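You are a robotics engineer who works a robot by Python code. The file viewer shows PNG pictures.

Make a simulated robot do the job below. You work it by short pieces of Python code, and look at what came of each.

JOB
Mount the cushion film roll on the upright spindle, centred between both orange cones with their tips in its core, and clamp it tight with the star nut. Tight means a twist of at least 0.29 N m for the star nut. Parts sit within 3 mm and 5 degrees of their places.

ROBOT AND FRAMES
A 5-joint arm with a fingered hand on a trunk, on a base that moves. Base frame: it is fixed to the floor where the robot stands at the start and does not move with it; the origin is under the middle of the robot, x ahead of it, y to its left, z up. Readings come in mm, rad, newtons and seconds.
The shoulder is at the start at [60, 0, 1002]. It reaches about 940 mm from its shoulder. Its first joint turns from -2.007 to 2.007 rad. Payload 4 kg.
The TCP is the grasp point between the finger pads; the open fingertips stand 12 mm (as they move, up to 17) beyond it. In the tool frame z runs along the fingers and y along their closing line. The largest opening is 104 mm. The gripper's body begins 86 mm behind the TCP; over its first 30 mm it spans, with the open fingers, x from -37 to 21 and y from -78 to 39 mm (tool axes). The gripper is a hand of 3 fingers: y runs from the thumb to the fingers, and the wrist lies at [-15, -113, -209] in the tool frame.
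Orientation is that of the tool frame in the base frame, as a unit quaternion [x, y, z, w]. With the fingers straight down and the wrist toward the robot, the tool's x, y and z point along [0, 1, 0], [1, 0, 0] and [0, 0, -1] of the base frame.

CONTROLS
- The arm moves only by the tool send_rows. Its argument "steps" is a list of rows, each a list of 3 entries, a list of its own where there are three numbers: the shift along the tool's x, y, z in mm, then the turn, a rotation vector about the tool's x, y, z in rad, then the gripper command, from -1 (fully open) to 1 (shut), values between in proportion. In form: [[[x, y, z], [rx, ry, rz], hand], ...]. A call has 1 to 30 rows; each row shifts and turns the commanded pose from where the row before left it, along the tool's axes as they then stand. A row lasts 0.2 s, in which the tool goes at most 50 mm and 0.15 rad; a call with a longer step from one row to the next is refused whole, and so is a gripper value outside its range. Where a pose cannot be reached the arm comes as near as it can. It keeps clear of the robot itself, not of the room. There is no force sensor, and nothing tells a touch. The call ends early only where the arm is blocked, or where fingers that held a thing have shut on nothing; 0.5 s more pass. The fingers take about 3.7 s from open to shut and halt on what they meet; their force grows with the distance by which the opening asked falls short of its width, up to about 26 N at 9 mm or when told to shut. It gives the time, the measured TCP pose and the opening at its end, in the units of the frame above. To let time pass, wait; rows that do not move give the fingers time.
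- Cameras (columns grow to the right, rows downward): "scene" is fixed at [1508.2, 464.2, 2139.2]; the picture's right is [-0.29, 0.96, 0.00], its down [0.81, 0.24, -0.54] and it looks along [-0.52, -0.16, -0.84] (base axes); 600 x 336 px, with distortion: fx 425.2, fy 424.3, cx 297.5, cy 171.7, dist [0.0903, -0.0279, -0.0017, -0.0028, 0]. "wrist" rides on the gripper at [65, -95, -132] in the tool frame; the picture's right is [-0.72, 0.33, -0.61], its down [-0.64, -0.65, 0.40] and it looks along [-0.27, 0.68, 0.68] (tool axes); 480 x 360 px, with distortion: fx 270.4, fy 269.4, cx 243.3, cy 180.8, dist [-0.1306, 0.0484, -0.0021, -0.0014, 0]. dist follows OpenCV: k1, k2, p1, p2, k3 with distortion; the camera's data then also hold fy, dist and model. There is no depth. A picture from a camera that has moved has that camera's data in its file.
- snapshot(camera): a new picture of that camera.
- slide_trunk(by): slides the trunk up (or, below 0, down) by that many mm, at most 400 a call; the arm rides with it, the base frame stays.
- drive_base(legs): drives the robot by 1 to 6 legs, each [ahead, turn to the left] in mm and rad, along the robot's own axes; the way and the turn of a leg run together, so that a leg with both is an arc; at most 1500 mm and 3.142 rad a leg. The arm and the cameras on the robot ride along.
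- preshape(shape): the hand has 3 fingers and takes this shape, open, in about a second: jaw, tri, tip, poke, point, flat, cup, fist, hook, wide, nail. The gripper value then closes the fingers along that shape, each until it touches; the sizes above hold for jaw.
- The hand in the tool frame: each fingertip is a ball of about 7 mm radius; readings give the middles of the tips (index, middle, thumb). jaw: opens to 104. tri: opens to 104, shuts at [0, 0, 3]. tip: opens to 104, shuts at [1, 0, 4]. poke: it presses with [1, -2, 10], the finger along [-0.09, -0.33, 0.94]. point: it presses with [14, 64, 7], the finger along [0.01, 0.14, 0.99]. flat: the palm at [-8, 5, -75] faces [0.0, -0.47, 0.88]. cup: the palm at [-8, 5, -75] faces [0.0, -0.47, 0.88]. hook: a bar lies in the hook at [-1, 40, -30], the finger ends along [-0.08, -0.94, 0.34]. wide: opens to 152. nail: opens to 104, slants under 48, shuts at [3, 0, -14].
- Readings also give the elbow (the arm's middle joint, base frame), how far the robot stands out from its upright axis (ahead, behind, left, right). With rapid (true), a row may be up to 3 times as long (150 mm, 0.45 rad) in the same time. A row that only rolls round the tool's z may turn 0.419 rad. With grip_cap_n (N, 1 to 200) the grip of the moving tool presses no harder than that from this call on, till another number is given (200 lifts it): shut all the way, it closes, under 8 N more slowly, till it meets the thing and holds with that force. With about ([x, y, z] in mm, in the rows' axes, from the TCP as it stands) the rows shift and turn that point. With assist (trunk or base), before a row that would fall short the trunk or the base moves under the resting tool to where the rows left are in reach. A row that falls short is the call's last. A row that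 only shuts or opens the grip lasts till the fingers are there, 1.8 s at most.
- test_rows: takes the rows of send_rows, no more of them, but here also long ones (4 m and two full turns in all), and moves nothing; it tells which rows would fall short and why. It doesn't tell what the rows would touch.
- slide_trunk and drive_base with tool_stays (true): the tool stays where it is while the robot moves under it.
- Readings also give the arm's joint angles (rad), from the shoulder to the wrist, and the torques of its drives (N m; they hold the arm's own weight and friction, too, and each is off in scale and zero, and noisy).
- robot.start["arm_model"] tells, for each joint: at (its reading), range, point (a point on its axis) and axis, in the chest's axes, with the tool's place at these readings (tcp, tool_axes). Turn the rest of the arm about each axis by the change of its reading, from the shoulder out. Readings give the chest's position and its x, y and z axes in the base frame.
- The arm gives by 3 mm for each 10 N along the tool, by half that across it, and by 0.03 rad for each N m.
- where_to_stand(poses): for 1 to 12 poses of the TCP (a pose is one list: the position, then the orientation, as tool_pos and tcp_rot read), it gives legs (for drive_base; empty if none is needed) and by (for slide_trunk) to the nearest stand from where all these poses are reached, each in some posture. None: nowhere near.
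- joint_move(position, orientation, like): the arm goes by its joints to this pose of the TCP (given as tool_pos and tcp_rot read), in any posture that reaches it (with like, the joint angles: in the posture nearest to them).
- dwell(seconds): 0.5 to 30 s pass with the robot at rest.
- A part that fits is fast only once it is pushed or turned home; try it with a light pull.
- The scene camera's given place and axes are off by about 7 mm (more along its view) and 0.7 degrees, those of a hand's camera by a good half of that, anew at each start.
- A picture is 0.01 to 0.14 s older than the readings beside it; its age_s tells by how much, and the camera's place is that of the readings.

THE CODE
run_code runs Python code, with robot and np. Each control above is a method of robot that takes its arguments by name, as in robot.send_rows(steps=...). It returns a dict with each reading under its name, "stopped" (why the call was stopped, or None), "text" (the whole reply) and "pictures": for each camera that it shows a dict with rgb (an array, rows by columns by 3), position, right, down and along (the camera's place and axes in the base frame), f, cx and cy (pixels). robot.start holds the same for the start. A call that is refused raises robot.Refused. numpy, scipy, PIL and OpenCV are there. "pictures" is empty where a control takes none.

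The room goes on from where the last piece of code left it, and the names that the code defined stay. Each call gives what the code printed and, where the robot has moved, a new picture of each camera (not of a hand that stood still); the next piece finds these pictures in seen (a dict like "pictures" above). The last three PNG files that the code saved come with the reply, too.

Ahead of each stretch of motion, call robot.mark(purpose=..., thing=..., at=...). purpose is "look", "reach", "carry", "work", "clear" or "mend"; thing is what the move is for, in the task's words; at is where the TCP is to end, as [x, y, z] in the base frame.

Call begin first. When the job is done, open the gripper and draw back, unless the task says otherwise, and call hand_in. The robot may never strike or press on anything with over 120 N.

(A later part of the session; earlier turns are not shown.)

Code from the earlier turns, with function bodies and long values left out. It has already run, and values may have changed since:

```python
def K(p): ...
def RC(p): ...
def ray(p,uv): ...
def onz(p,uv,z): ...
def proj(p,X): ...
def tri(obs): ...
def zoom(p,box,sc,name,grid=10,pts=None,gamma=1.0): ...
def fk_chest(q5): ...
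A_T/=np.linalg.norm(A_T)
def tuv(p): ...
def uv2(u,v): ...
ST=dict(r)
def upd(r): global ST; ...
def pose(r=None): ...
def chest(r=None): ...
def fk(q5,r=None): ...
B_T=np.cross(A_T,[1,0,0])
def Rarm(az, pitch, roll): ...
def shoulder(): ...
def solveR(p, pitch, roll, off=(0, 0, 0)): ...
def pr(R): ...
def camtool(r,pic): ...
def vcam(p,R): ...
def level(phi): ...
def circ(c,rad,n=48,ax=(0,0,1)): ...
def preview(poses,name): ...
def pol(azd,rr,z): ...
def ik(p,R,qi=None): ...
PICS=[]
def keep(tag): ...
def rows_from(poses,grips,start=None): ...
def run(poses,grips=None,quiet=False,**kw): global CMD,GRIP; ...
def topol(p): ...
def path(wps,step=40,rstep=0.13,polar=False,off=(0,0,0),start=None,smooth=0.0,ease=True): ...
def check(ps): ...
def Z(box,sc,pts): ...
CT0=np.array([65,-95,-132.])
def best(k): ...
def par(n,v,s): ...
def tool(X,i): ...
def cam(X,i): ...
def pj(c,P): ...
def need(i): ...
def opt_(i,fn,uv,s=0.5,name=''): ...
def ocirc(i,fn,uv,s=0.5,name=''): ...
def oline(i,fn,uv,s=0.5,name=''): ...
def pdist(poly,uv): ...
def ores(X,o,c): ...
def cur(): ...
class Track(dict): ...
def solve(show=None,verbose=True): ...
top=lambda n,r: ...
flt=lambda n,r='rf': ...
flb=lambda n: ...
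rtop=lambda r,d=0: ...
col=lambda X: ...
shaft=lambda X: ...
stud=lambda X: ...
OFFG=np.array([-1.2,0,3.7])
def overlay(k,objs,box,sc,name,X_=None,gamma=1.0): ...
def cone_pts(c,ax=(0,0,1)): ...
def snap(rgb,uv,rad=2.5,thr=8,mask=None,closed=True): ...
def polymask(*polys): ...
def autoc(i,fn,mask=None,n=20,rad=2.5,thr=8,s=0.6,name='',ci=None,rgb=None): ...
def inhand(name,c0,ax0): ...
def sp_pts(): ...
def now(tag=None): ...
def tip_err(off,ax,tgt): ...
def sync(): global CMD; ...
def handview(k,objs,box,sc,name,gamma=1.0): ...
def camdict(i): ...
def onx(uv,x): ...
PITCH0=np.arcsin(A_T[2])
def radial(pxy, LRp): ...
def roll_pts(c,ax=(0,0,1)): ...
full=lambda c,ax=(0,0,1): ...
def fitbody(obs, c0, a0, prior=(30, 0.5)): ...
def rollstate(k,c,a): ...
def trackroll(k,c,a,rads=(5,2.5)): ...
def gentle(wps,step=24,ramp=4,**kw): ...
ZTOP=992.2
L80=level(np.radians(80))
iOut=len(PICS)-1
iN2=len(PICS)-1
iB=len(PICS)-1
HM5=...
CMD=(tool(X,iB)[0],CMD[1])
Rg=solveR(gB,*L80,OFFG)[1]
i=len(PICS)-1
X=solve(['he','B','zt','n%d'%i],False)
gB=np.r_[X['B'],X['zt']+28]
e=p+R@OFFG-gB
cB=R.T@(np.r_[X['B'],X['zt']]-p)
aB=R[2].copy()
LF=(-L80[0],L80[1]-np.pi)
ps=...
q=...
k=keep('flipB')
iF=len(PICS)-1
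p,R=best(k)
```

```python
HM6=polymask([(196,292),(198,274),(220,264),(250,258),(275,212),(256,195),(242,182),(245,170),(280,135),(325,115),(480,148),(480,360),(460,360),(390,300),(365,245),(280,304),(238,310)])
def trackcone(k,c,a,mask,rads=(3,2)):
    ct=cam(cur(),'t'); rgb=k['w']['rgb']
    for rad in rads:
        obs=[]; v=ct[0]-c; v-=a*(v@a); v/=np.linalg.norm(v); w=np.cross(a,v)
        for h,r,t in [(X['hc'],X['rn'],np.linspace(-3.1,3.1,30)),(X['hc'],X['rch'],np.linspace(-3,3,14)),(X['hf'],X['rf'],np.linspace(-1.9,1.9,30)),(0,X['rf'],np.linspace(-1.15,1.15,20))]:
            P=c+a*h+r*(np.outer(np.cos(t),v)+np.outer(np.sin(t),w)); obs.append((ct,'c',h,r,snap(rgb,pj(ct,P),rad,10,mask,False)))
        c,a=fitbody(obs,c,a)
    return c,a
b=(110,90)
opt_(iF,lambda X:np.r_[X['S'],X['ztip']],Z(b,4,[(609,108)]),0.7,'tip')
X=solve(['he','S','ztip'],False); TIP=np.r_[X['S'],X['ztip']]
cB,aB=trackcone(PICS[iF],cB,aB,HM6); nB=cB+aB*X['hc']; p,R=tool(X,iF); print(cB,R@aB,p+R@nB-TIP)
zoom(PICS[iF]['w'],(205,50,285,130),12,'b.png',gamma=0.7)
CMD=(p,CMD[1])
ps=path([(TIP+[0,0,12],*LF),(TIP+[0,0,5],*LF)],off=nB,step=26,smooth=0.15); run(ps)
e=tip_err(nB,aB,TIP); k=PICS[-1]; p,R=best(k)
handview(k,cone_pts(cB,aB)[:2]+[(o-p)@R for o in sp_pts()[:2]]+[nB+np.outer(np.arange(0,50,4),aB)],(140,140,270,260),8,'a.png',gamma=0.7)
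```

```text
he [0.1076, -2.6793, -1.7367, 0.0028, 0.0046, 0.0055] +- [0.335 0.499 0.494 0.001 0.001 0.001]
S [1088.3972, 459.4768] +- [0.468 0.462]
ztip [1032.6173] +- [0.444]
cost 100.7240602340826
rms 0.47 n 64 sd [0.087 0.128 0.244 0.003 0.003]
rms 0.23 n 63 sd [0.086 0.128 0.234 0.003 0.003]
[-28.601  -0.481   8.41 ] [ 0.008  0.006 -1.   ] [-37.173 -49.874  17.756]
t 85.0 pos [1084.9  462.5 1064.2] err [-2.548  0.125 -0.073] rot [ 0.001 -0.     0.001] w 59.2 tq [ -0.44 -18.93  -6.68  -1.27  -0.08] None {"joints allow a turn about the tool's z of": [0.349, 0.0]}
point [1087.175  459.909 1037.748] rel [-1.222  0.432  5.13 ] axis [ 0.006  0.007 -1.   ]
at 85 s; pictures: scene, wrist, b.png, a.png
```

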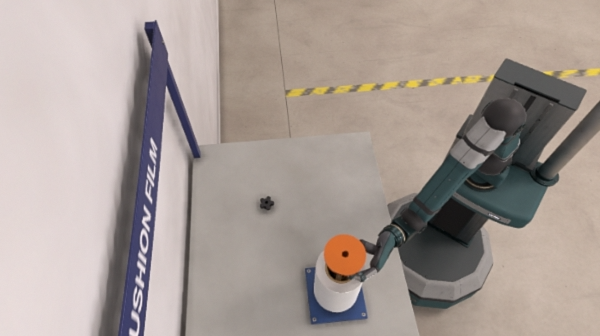

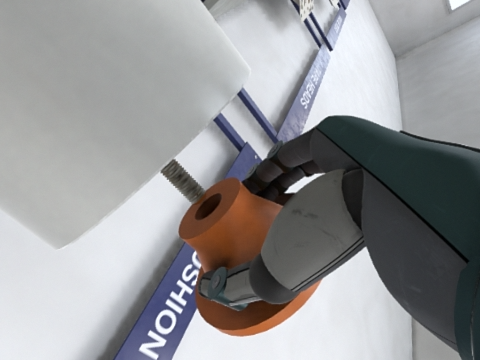

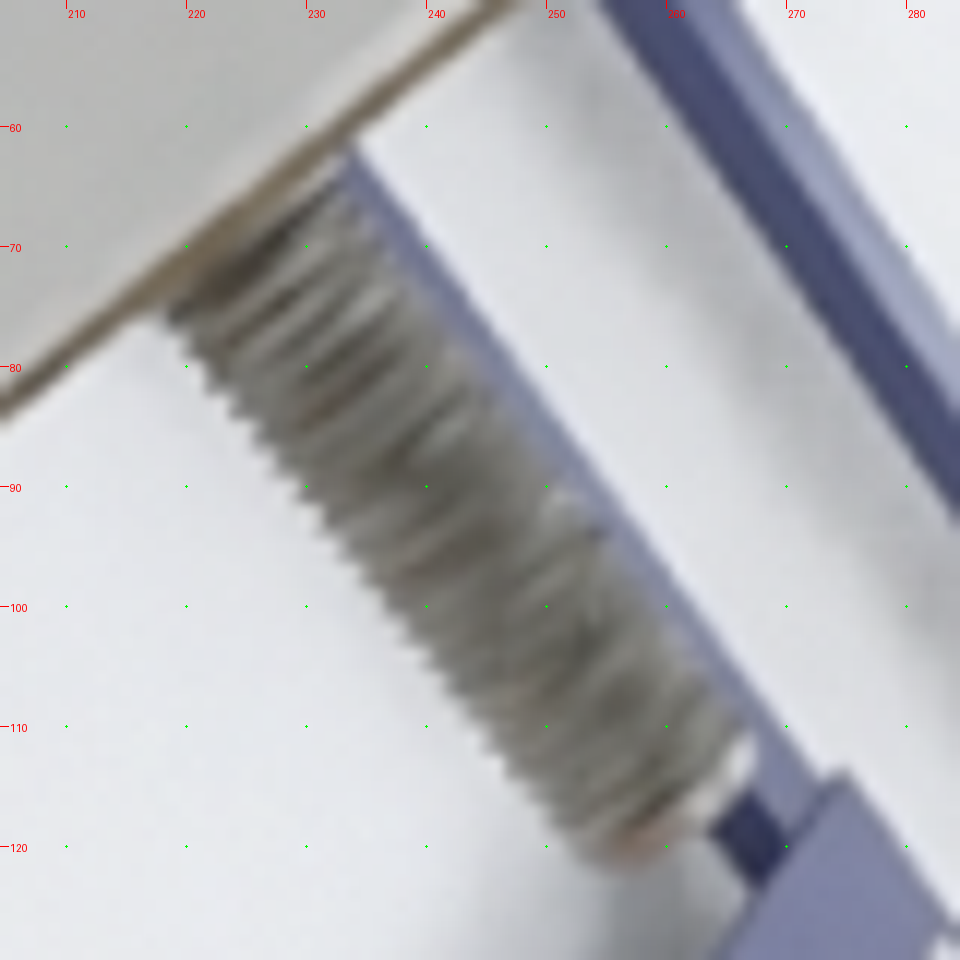

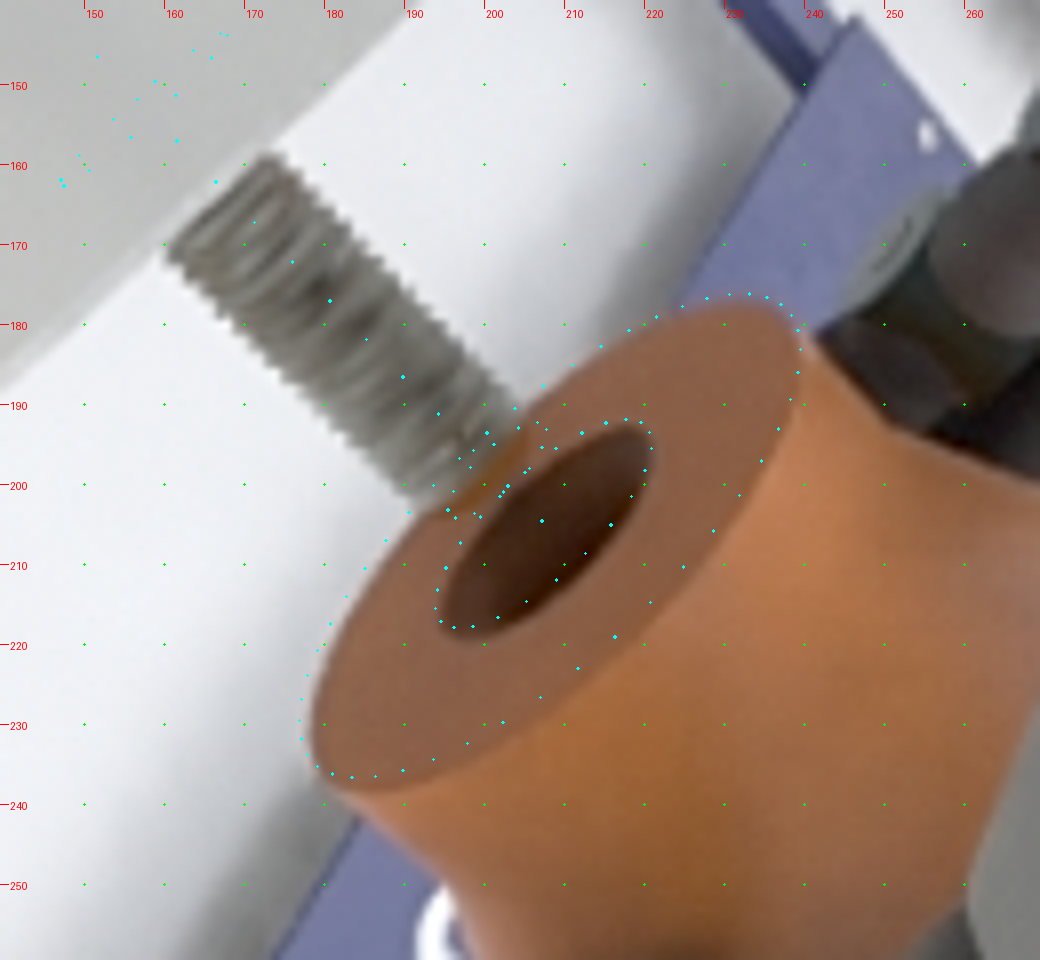

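```python
def hand(a):
    t=(a-28)/31.; L=lambda p,q:np.array(p,float)*(1-t)+np.array(q,float)*t
    ch=[[[6,a,4,7],L([7.3,35,-10,8.5],[7.3,55,-12,8.5]),L([9.5,34,-39,9.5],[9.5,44,-36,9.5]),[13,29,-79,11]],
        [[-11,a,4,7],L([-10.3,38,-11,8.5],[-10.3,65,-13,8.5]),L([-9.5,49,-40,9.5],[-9.5,63,-42,9.5]),[-8,30,-80,11]],
        [[0,-a,3,7.5],L([0,-39,-20,10],[0,-53,-19,10]),[0,-43,-50,12],[3,-22,-92,17]]]
    for x0,x1 in ((12,4),(-2,-15),(-16,-30)): ch.append([[x0,27,-78,12],[x1,-50,-122,15]])
    return np.vstack([np.linspace(p,q,7) for c_ in ch for p,q in zip(c_,c_[1:])])
def pr_from_up(u):
    u=np.array(u,float);u/=np.linalg.norm(u); return float(np.arcsin(-u@A_T)),float(np.arctan2(u[0],u@B_T))
def fork(u,s,a,clr=4,lat=0):
    P=pr_from_up(u); R=solveR(TIP,*P,OFFG)[1]
    for _ in range(3):
        f=np.r_[R[:2,2]/np.linalg.norm(R[:2,2]),0]; g=np.r_[X['S'],0]-s*f+lat*np.cross([0,0,1],f); p,R=solveR(g,*P,OFFG)
    H=hand(a); Q=p+H[:,:3]@R.T; rr=np.linalg.norm(Q[:,:2]-X['S'],axis=1); r=H[:,3]
    do=np.maximum(rr-70,0); m=do<r+clr; z=np.max((ZTOP+1.8*(rr<50)+np.sqrt(np.maximum((r+clr)**2-do**2,0))-Q[:,2])[m]) if m.any() else ZTOP
    do=np.maximum(rr-55,0); m=do<r; hh=np.where(m,z+Q[:,2]+np.sqrt(np.maximum(r**2-do**2,0)),994); j=hh.argmax()
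    return g+[0,0,z],P,hh[j]-994,H[j,:3].round(0)
print('now',fork(-aB,0,37))
for ph,s,a in [(100,0,46),(92,0,47),(86,2,48),(82,10,48),(75,20,48),(65,28,48),(55,33,48),(45,36,48),(45,42,48),(45,48,48),(70,10,55),(55,15,58),(45,20,59),(45,28,59)]:
    u=np.array([-np.sin(np.radians(ph)),-0.11*np.sin(np.radians(ph)),-np.cos(np.radians(ph))]); g,P,hh,j=fork(u,s,a); print(ph,s,a,g.round(0),np.degrees(P).round(1),'drop',hh.round(0),j)
g,P,_,_=fork(-aB,0,37,clr=5); sync()
ps=path([(np.r_[X['S'],TIP[2]+2],*LF),(np.r_[X['S'],g[2]-(nB-OFFG)@aB],*LF)],off=nB,step=9); run(ps)
e=tip_err(nB,aB,TIP); print(ST['fingertips'])
```

```text
now (array([1088.397,  459.477, 1031.82 ]), (-0.13818209476915896, -1.685725894775006), np.float64(54.22629880990894), array([-11.,  37.,   4.]))
100 0 46 [1088.  459. 1035.] [  -4.2 -101. ] drop 52.0 [-11.  46.   4.]
92 0 47 [1088.  459. 1025.] [  2.2 -96.2] drop 44.0 [  0. -47. -24.]
86 2 48 [1088.  461. 1019.] [  6.9 -92.6] drop 41.0 [  0. -46. -30.]
82 10 48 [1085.  469. 1018.] [ 10.1 -90.2] drop 40.0 [  0. -47. -24.]
75 20 48 [1082.  478. 1015.] [ 15.6 -85.8] drop 38.0 [  0. -48. -16.]
65 28 48 [1080.  486. 1015.] [ 23.3 -79.1] drop 36.0 [  0. -48.  -8.]
55 33 48 [1081.  492. 1014.] [ 30.7 -71.6] drop 34.0 [  0. -48.  -8.]
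45 36 48 [1083.  495. 1012.] [ 37.6 -62.8] drop 32.0 [  0. -48.  -8.]
45 42 48 [1082.  501. 1012.] [ 37.6 -62.8] drop 24.0 [  0. -48.   3.]
45 48 48 [1080.  507. 1012.] [ 37.6 -62.8] drop 0.0 [ 6. 48.  4.]
70 10 55 [1085.  469. 1016.] [ 19.5 -82.5] drop 44.0 [  0. -48. -29.]
55 15 58 [1085.  474. 1014.] [ 30.7 -71.6] drop 50.0 [  0. -48. -35.]
45 20 59 [1086.  479. 1013.] [ 37.6 -62.8] drop 53.0 [  0. -48. -34.]
45 28 59 [1084.  487. 1013.] [ 37.6 -62.8] drop 0.0 [ 6. 59.  4.]
t 86.5 pos [1087.4  462.8 1030.3] err [-0.047  0.425 -0.713] rot [ 0.001 -0.     0.001] w 60.0 tq [ -0.48 -19.2   -6.54  -1.16  -0.06] None {"joints allow a turn about the tool's z of": [0.349, 0.0]}
point [1088.941  460.536 1004.547] rel [  0.544   1.059 -28.07 ] axis [ 0.006  0.008 -1.   ]
[[6.1, 35.0, 4.3], [-9.6, 40.7, 3.7], [0.1, -37.3, 2.9]]
at 86 s; pictures: scene, wrist
```

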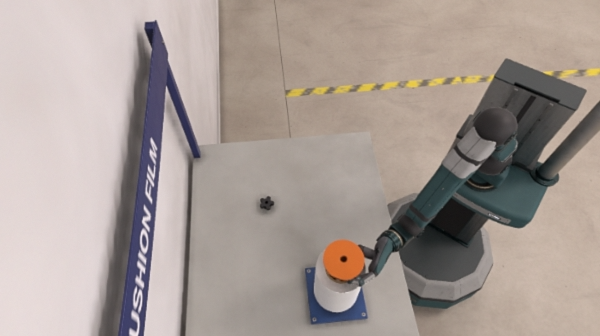

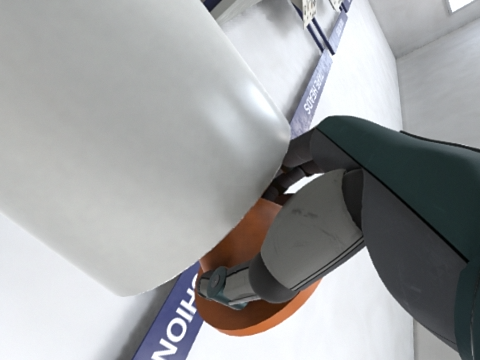

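```python
def fw(ph,s,a=48,clr=4.5,tl=0.11):
    u=np.array([-np.sin(np.radians(ph)),-tl*np.sin(np.radians(ph)),-np.cos(np.radians(ph))]); g,P,hh,j=fork(u,s,a,clr); return (g,*P)
robot.mark(purpose='carry',thing='upper orange cone',at=[1088,461,1020])
run([CMD],-0.56,grip_cap_n=200); print(ST['fingertips'])
ps=path([fw(94,0,tl=0.06),fw(86,2)],off=OFFG,step=4,rstep=0.06); check(ps); run(ps); k=keep('forkB'); print(ST['fingertips'])
zoom(k['w'],(170,150,350,350),5,'a.png',gamma=0.6)
zoom(k['s'],(300,215,410,320),9,'b.png',gamma=0.8)
```

```text
t 87.8 pos [1087.4  464.  1030.9] err [-0.047  1.625 -0.113] rot [ 0.001 -0.     0.001] w 85.6 tq [  0.33 -19.09  -5.89  -1.12  -0.09] None {"joints allow a turn about the tool's z of": [0.349, 0.0]}
[[6.5, 44.9, 5.6], [-10.8, 53.9, 3.1], [1.1, -45.8, 3.9]]
6 rows; worst 0.01 qmin [ 0.259  0.291  2.188 -1.148 -1.673] qmax [ 0.26   0.401  2.206 -0.787 -1.616]
t 89.5 pos [1087.9  466.4 1018.4] err [1.532 1.516 0.006] rot [ 0.002 -0.001  0.002] w 75.7 tq [ -0.24 -18.85  -7.43  -1.21  -0.01] None {"joints allow a turn about the tool's z of": [0.175, 0.0]}
[[6.0, 44.6, 4.8], [-11.4, 47.9, 3.2], [1.3, -44.1, 3.3]]
at 89 s; pictures: scene, wrist, a.png, b.png
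```

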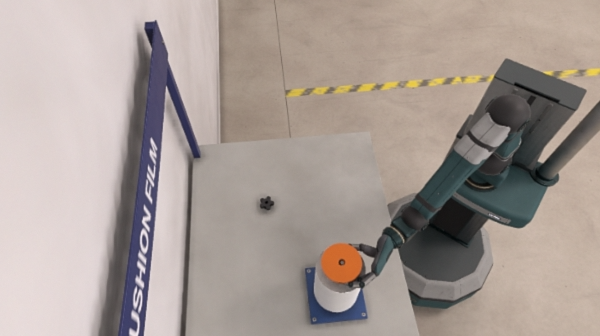

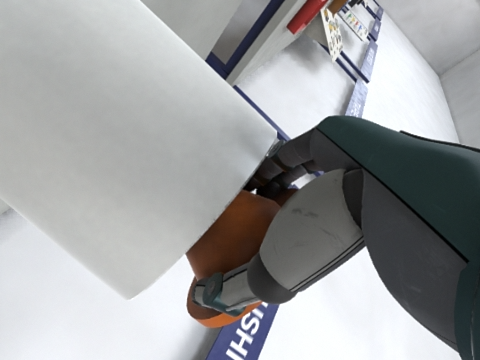

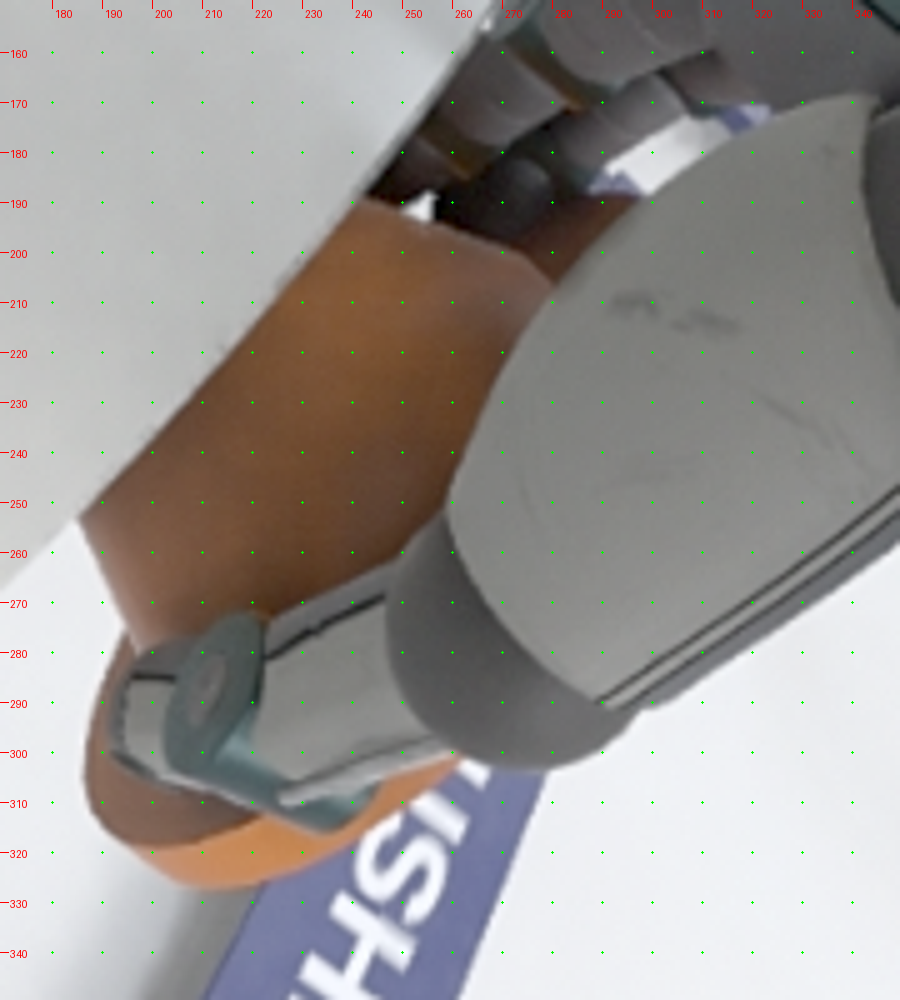

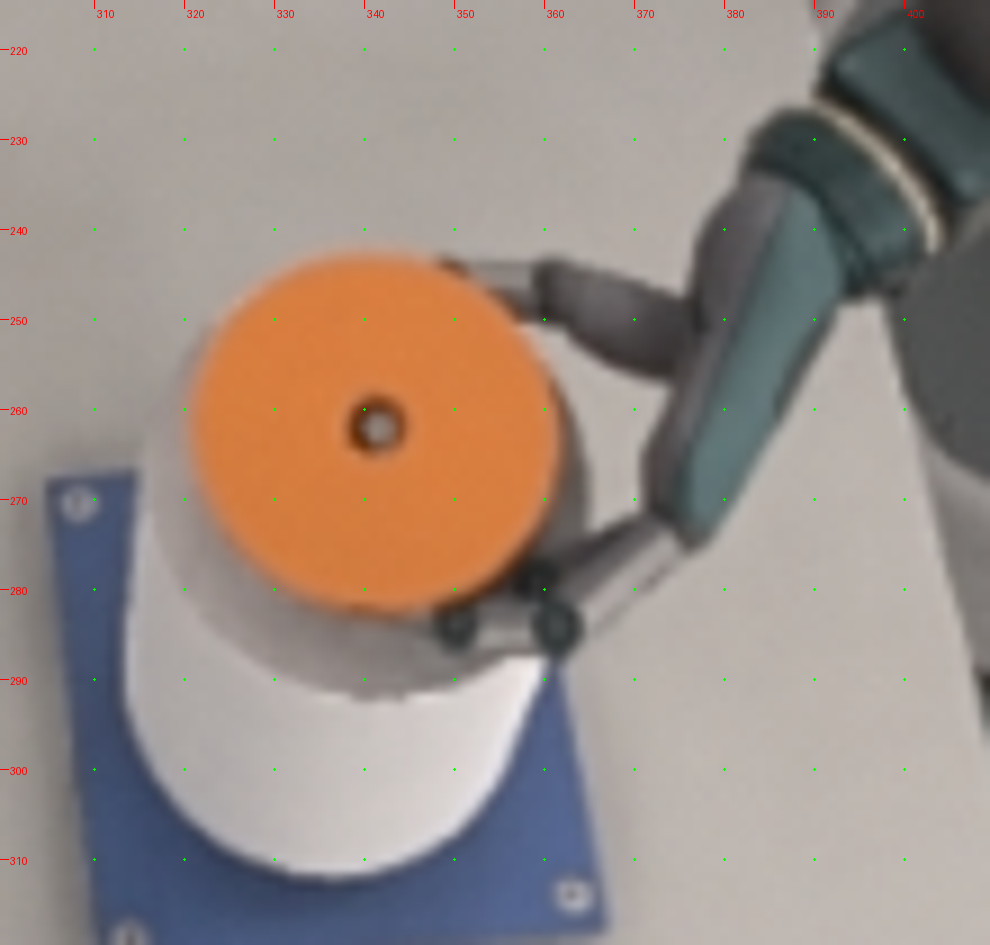

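```python
g,P0,P1=fw(48,72); gend=g+[0,0,14]
robot.mark(purpose='clear',thing='upper orange cone',at=gend.tolist())
ps=path([fw(75,19,46),fw(65,28,46),fw(55,36,46),fw(50,50,46)],off=OFFG,step=6,rstep=0.08)
ps+=path([(gend,P0,P1)],off=OFFG,step=14,start=ps[-1]); check(ps); run(ps); k=keep('outB'); print(ST['fingertips']); iO=len(PICS)-1
overlay(k,[circ(np.r_[X['S'],1002],55,72),circ(np.r_[X['S'],994],55,72),circ(np.r_[X['S'],ZTOP],X['rr'],90)]+sp_pts()[:1],(60,130,300,330),6,'a.png')
```

```text
14 rows; worst 0.03 qmin [ 0.19   0.105  2.021 -0.745 -1.597] qmax [ 0.256  0.274  2.189  0.024 -1.145]
t 92.8 pos [1071.6  534.3 1007.9] err [0.183 1.203 0.121] rot [0.001 0.002 0.003] w 81.5 tq [ -0.19 -13.61  -7.8   -0.61   0.13] None {"joints allow a turn about the tool's z of": [0.0, 0.0]}
[[5.7, 47.0, 3.8], [-11.0, 47.3, 3.7], [-0.2, -49.3, 3.0]]
at 93 s; pictures: scene, wrist, a.png
```

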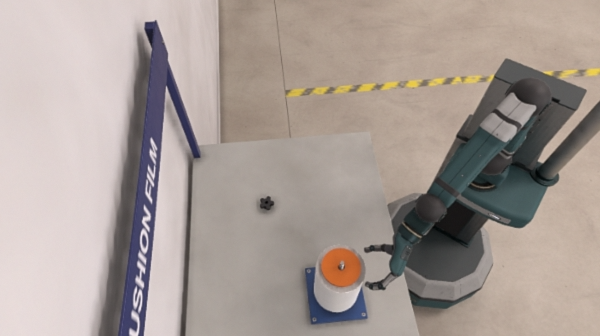

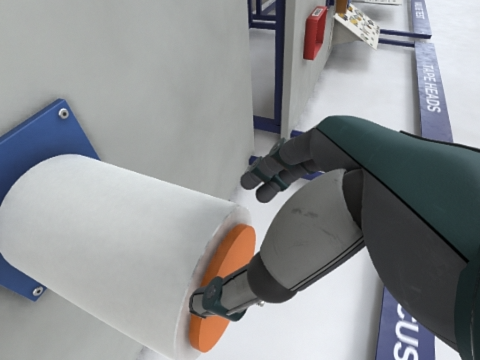

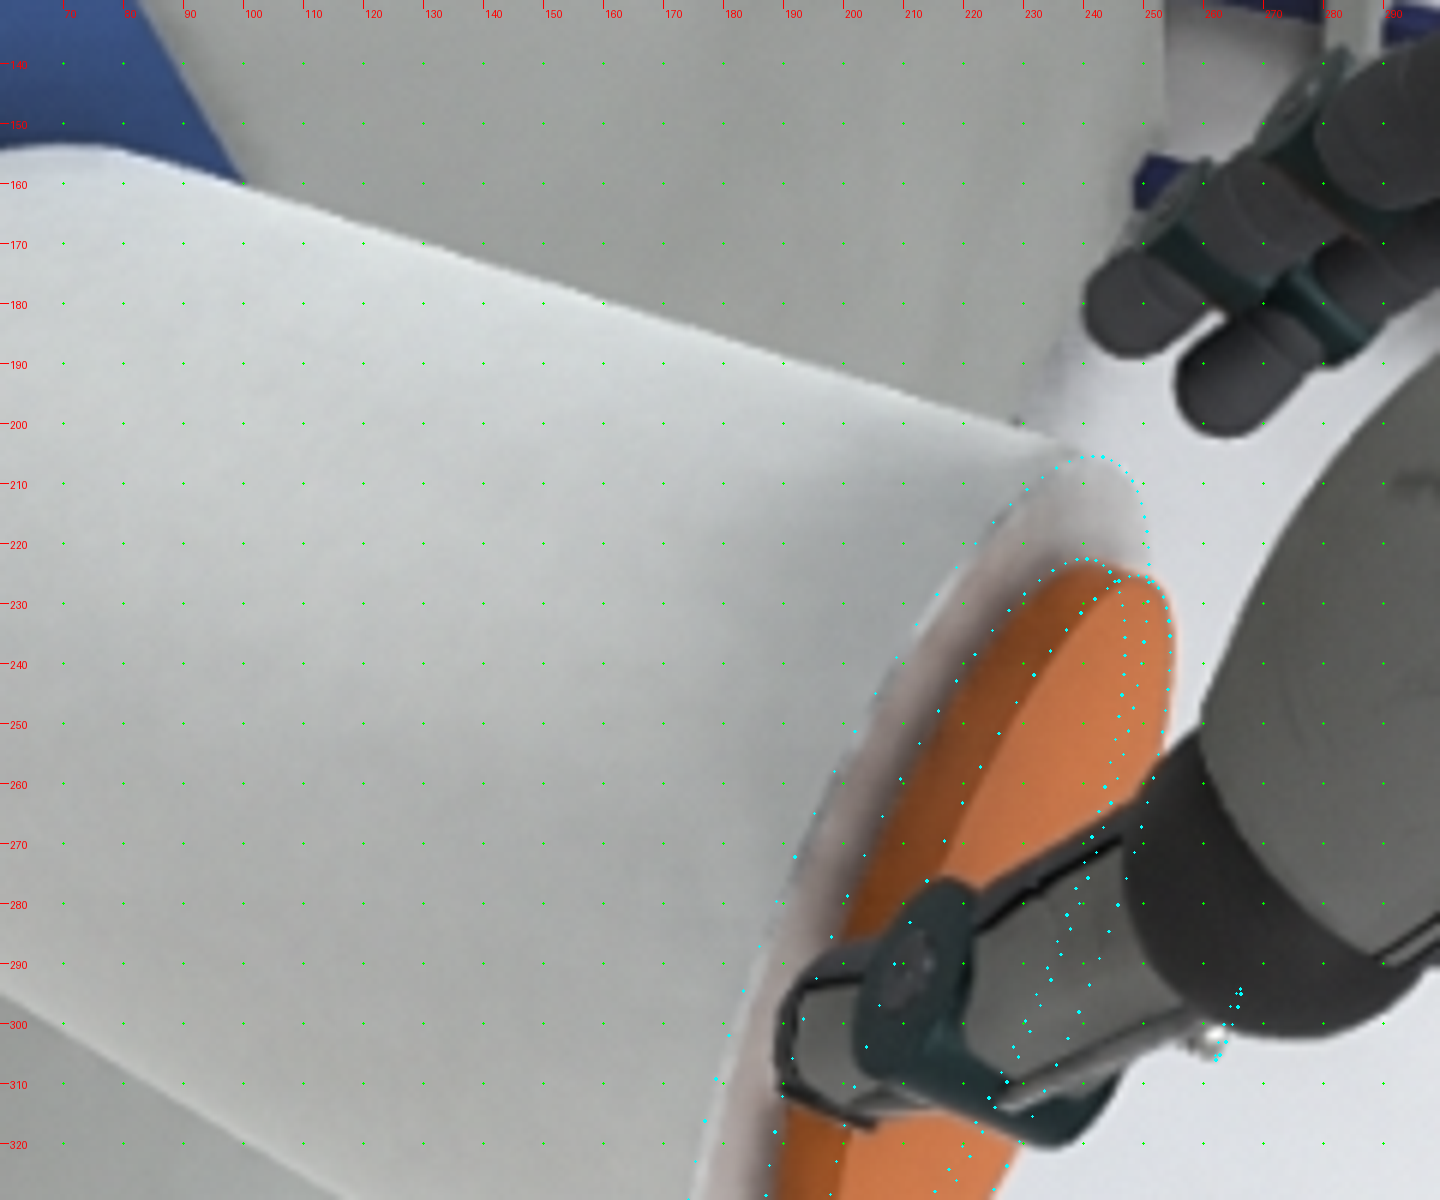

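```python
I=camdict(iN2); b=(150,270); N=X['N']; print(N)
for n,uv in dict(l1=(575,255),l2=(755,360),l3=(635,630),l4=(388,650),l5=(365,425)).items():
    q=onz(I,Z(b,12,[uv]),N[2])-N; print(n,np.hypot(*q[:2]),np.degrees(np.arctan2(q[1],q[0])))
q=onz(I,Z(b,12,[(575,255)]),N[2])-N
par('nang',np.arctan2(q[1],q[0]),1);par('nR',18,5);par('nr',7,3);par('nh',15,5);par('nl',12,6);par('nb',5,3)
def lobe(j,bot=0,dz=1.0): return lambda X:(X['N']+np.r_[X['nR']*np.cos(X['nang']-j*2*np.pi/5),X['nR']*np.sin(X['nang']-j*2*np.pi/5),-(X['nl']-1) if bot else -dz],X['nr'])
ocirc(iN2,lobe(0),Z(b,12,[(498,285),(530,220),(600,187)]),0.5,'l0')
ocirc(iN2,lobe(1),Z(b,12,[(720,303),(770,288),(822,370),(770,445)]),0.5,'l1');ocirc(iN2,lobe(1,1),Z(b,12,[(871,410),(840,475)]),0.5,'l1b')
ocirc(iN2,lobe(2),Z(b,12,[(715,630),(665,695),(600,712)]),0.7,'l2');ocirc(iN2,lobe(2,1),Z(b,12,[(767,660),(735,735),(675,768)]),0.5,'l2b')
ocirc(iN2,lobe(3),Z(b,12,[(345,598),(311,670),(440,708)]),0.5,'l3');ocirc(iN2,lobe(3,1),Z(b,12,[(430,792),(490,763),(518,715)]),0.5,'l3b')
ocirc(iN2,lobe(4),Z(b,12,[(291,445),(325,378),(390,347)]),0.5,'l4')
ocirc(iN2,lambda X:(X['N'],X['nh']),Z(b,12,[(445,343),(480,316),(692,480),(665,525),(480,634),(535,627)]),0.5,'hub')
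ocirc(iN2,lambda X:(np.r_[X['N'][:2],X['zt']],X['nh']),Z(b,12,[(808,540),(790,615),(590,745)]),0.6,'hubb')
ocirc(iN2,lambda X:(X['N'],X['nb']),Z(b,12,[(467,485),(495,415),(560,383),(598,425),(565,495),(505,522)]),0.6,'nb')
X=solve(['N','nang','nR','nr','nh','nl','nb','zt'],False)
def nut_pts(c,ang,n=20):
    c=np.array(c,float); o=[circ(c,X['nb'],12)]
    for j in range(5):
        t=ang+j*2*np.pi/5; s=np.linspace(-2,2,n//2)+t; o.append(c+np.c_[X['nR']*np.cos(t)+X['nr']*np.cos(s),X['nR']*np.sin(t)+X['nr']*np.sin(s),-np.ones(len(s))])
    return o
zoom(PICS[iN2]['w'],(160,275,235,345),12,'a.png',10,pj(cam(X,iN2),np.vstack(nut_pts(X['N'],X['nang']))),gamma=0.5)
zoom(PICS[7]['w'],(0,285,60,350),12,'b.png',10,pj(cam(X,7),np.vstack(nut_pts(X['N'],X['nang']))),gamma=0.5)
print(topol(X['N']),np.degrees(X['nang'])+np.arange(5)*72)
```

```text
[844.114 140.118 774.233]
l1 19.477786060338257 -112.50691937302338
l2 21.693012181525386 175.93591626442986
l3 21.945684749307254 105.97782018776154
l4 20.155173971700194 37.93020090115765
l5 18.593466741876263 -34.94505439264643
zt [750.2051] +- [0.73]
N [844.3987, 139.7547, 773.2201] +- [0.631 1.021 1.022]
nang [-1.9149] +- [0.01]
nR [19.944] +- [0.347]
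nr [7.8671] +- [0.251]
nh [16.5599] +- [0.289]
nl [12.7473] +- [0.542]
nb [6.436] +- [0.297]
cost 105.03036629028473
[-70.328 737.939 773.22 ] [-109.718  -37.718   34.282  106.282  178.282]
at 93 s; pictures: a.png, b.png
```

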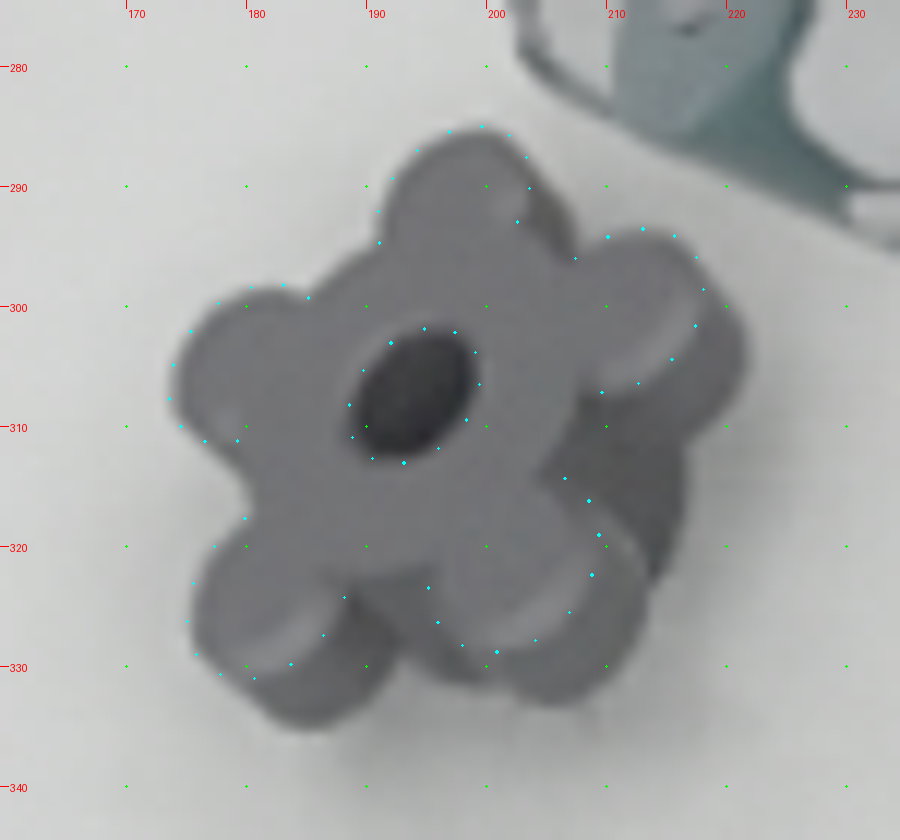

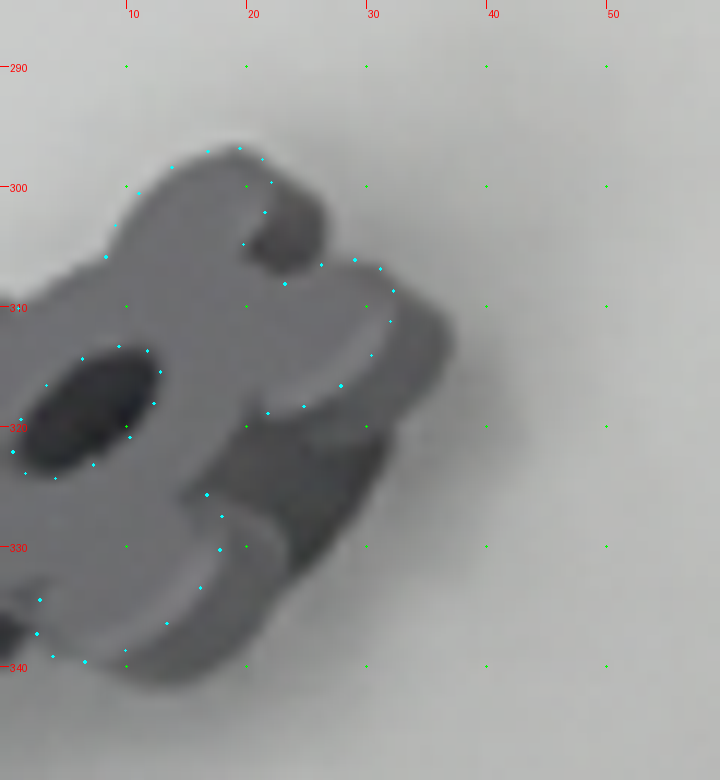

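```python
L0=(PITCH0,0.0); OFFN=np.array([-1.3,1.6,3.6]); gN=X['N']-[0,0,6.5]
sync(); p,R=CMD
ps=path([((1030,545,1060),*level(np.radians(-35)) ) if False else ((1030,545,1060),0.7,-0.85),((930,400,1040),0.85,-0.3),(gN+[-6,22,55],*L0)],off=OFFN,smooth=0.7,step=44,rstep=0.14); check(ps)
H=hand(48)
for q,Rq in ps:
    T=np.vstack([q+H[:,:3]@Rq.T,q+Rq@CT0]); rr=np.linalg.norm(T[:,:2]-X['S'],axis=1); dd=np.minimum(np.hypot(np.maximum(rr-70,0),np.maximum(T[:,2]-1002,0)),np.hypot(np.maximum(rr-6,0),np.maximum(T[:,2]-1033,0)))-np.r_[H[:,3],35]; print(q.round(0),dd[:-1].min().round(0),dd[-1].round(0))
```

```text
17 rows; worst 0.03 qmin [ 0.195 -0.036  1.283  0.086 -1.082] qmax [0.915 0.861 2.056 0.464 0.   ]
[1063.  537. 1020.] 18.0 151.0
[1044.  542. 1042.] 33.0 176.0
[1026.  538. 1056.] 44.0 193.0
[1010.  521. 1058.] 45.0 192.0
[ 994.  498. 1056.] 43.0 186.0
[ 978.  474. 1053.] 40.0 178.0
[ 962.  451. 1049.] 40.0 172.0
[ 946.  427. 1046.] 52.0 166.0
[ 930.  398. 1035.] 75.0 155.0
[ 916.  366. 1009.] 102.0 135.0
[904. 335. 981.] 127.0 117.0
[892. 304. 953.] 152.0 107.0
[881. 272. 924.] 179.0 108.0
[869. 241. 896.] 203.0 120.0
[857. 210. 868.] 230.0 141.0
[845. 179. 839.] 260.0 167.0
[839. 164. 825.] 275.0 181.0
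at 93 s; pictures: none, as the robot has not moved
```

```python
robot.mark(purpose='reach',thing='star nut',at=gN.tolist())
run(ps,-0.38); k=keep('preN'); iN3=len(PICS)-1; print(ST['fingertips'])
overlay(k,nut_pts(X['N'],X['nang']),(140,160,280,290),8,'a.png',gamma=0.6)
```

```text
t 96.7 pos [838.7 163.2 823.1] err [-0.417 -0.487 -2.22 ] rot [ 0.006  0.001 -0.001] w 73.0 tq [ -0.08 -28.43  -7.08  -0.53  -0.01] None {"joints allow a turn about the tool's z of": [0.0, 0.0]}
[[6.2, 42.5, 4.8], [-10.9, 43.3, 4.0], [0.5, -43.7, 3.4]]
at 97 s; pictures: scene, wrist, a.png
```

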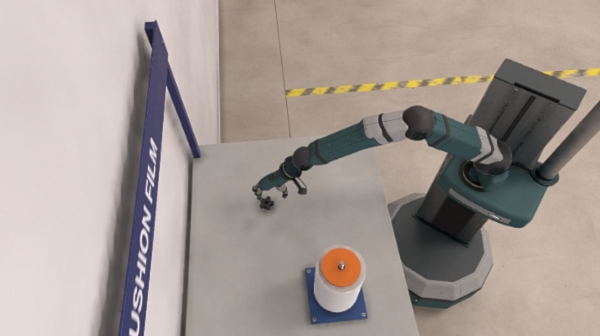

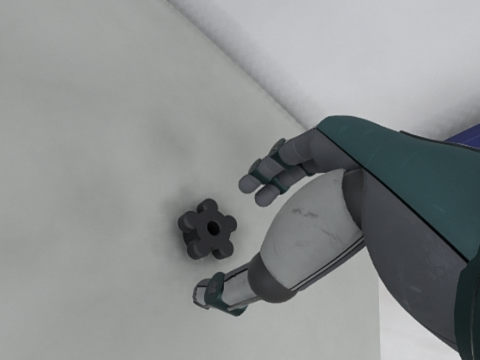

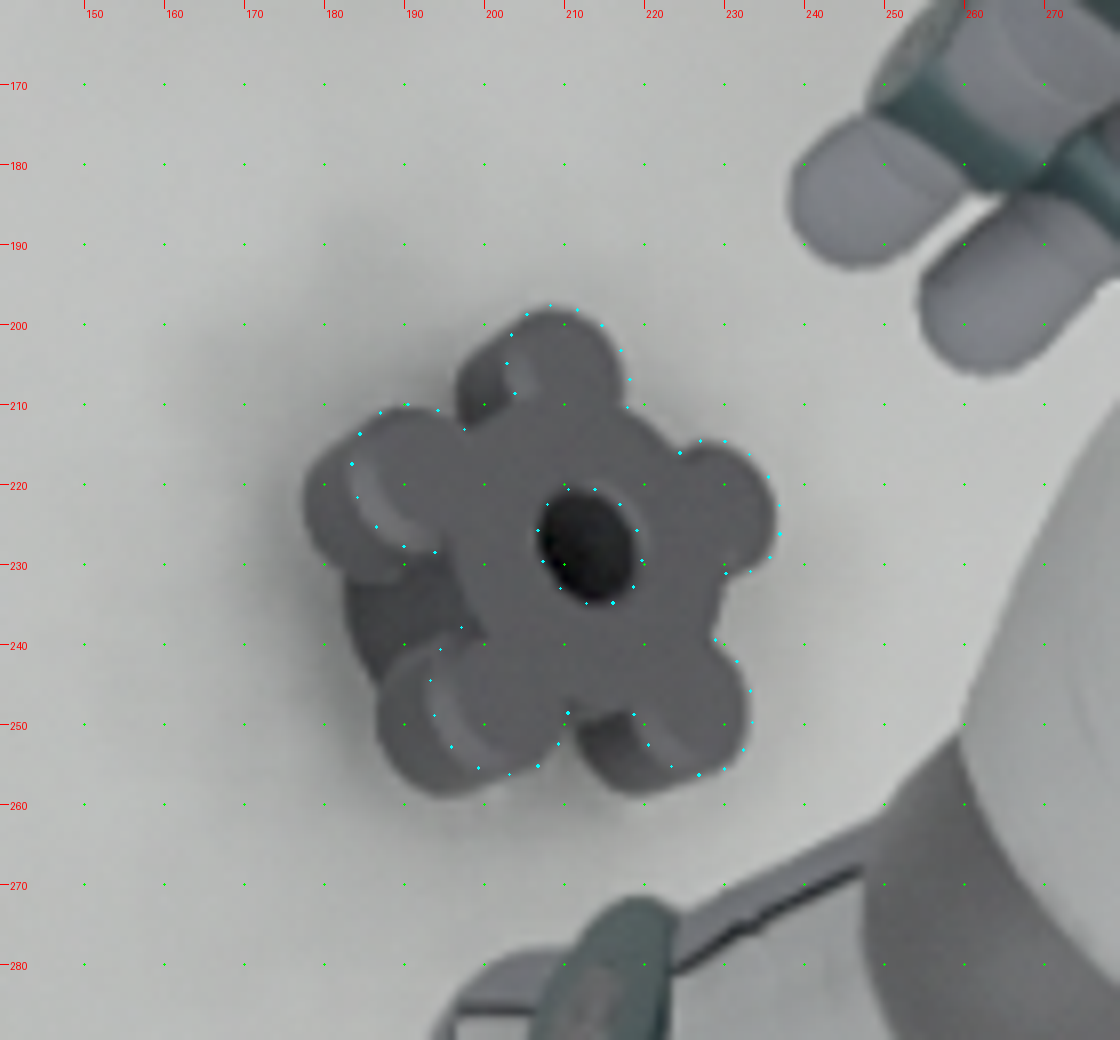

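```python
b=(140,160); i=iN3
ocirc(i,lobe(4),Z(b,8,[(555,308),(605,332),(624,385)]),0.5);ocirc(i,lobe(4,1),Z(b,8,[(455,395),(468,365)]),0.5)
ocirc(i,lobe(0),Z(b,8,[(710,443),(760,470),(777,525),(755,566)]),0.5)
ocirc(i,lobe(1),Z(b,8,[(737,665),(750,715),(728,765)]),0.5);ocirc(i,lobe(1,1),Z(b,8,[(640,795),(595,772)]),0.5)
ocirc(i,lobe(2),Z(b,8,[(555,745)]),0.5);ocirc(i,lobe(2,1),Z(b,8,[(445,798),(397,773),(376,715)]),0.5)
ocirc(i,lobe(3),Z(b,8,[(405,406),(440,413)]),0.5);ocirc(i,lobe(3,1),Z(b,8,[(303,500),(322,553),(318,458)]),0.5)
ocirc(i,lambda X:(X['N'],X['nh']),Z(b,8,[(640,416),(665,440),(724,595),(716,628),(600,711),(460,590)]),0.5)
ocirc(i,lambda X:(np.r_[X['N'][:2],X['zt']],X['nh']),Z(b,8,[(343,595),(358,650)]),0.6)
X=solve(['N','nang','nR','nr','nh','nl','zt','he'],False)
gN=X['N']-[0,0,X['nl']/2]; CMD=(tool(X,i)[0],CMD[1])
ps=path([(gN+[0,0,18],*L0),(gN+[0,0,-0.3],*L0)],off=OFFN,step=18,smooth=0.3); run(ps); k=keep('atN'); p,R=best(k); print(R.T@(p+R@OFFN-gN))
overlay(k,nut_pts(X['N'],X['nang']),(180,160,320,310),8,'a.png',gamma=0.6)
```

```text
he [0.1168, -2.6847, -1.7396, 0.0028, 0.0046, 0.0055] +- [0.331 0.498 0.482 0.001 0.001 0.001]
zt [750.3107] +- [0.697]
N [844.444, 139.6612, 773.0027] +- [0.397 0.806 0.796]
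nang [-1.9152] +- [0.006]
nR [20.0483] +- [0.218]
nr [7.6819] +- [0.167]
nh [17.0379] +- [0.192]
nl [13.2235] +- [0.426]
cost 110.71609530081832
t 98.1 pos [843.  143.5 768.8] err [-2.165  1.908 -0.891] rot [ 0.004  0.003 -0.001] w 73.0 tq [  0.34 -30.28  -7.31  -0.6    0.04] None {"joints allow a turn about the tool's z of": [0.0, 0.0]}
[-0.968 -2.041  0.283]
at 98 s; pictures: scene, wrist, a.png
```

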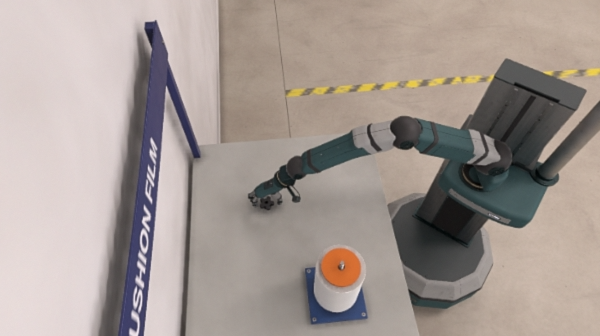

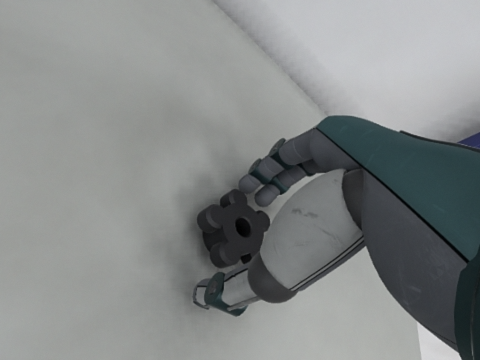

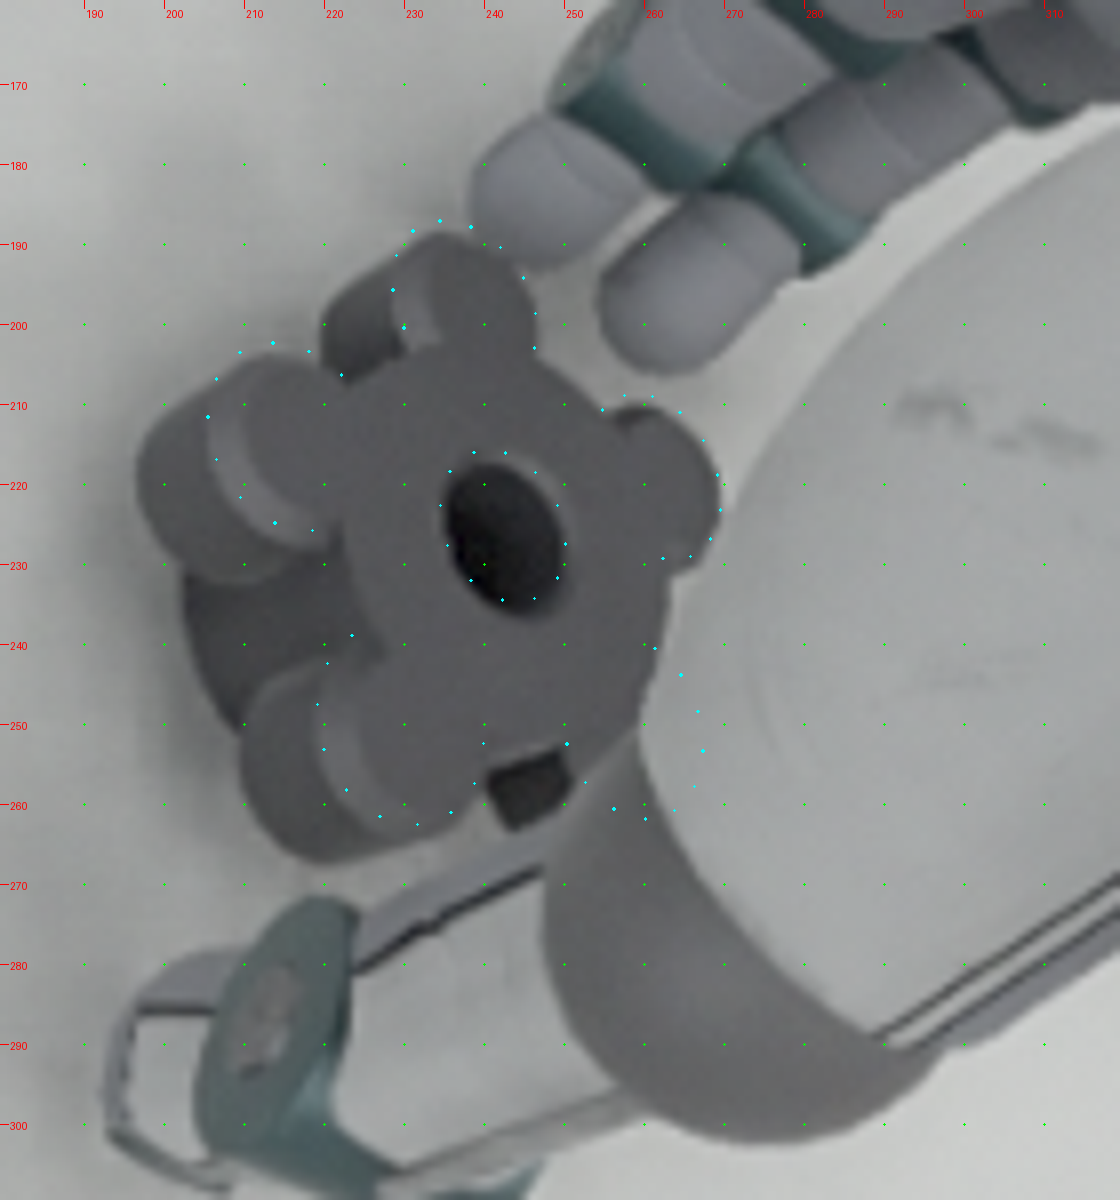

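```python
run([CMD],1.0,grip_cap_n=15); k=keep('gripN'); print(ST['fingertips'])
if 38<ST['grip_width']<60:
    robot.mark(purpose='carry',thing='star nut',at=[1088,459,1052])
    ps=path([(CMD[0]+[4,10,40],*L0)],step=20); run(ps); k=keep('liftN'); print(ST['fingertips'])
zoom(k['w'],(185,175,285,285),11,'a.png',gamma=0.5)
```

```text
t 99.8 pos [842.9 143.6 768.9] err [-2.265  2.008 -0.791] rot [ 0.004  0.003 -0.001] w 45.3 tq [ -0.07 -29.9   -7.5   -0.59   0.09] None {"joints allow a turn about the tool's z of": [0.0, 0.0]}
[[6.2, 27.7, 4.3], [-11.6, 28.6, 4.6], [-0.2, -33.2, 2.7]]
t 101.0 pos [847.8 152.2 810.1] err [-1.365  0.608  0.409] rot [-0.     0.    -0.001] w 44.9 tq [ -0.25 -28.79  -7.8   -0.5    0.08] None {"joints allow a turn about the tool's z of": [0.0, 0.0]}
[[6.3, 27.1, 3.9], [-11.6, 28.6, 4.6], [-0.2, -33.2, 2.7]]
at 101 s; pictures: scene, wrist, a.png
```

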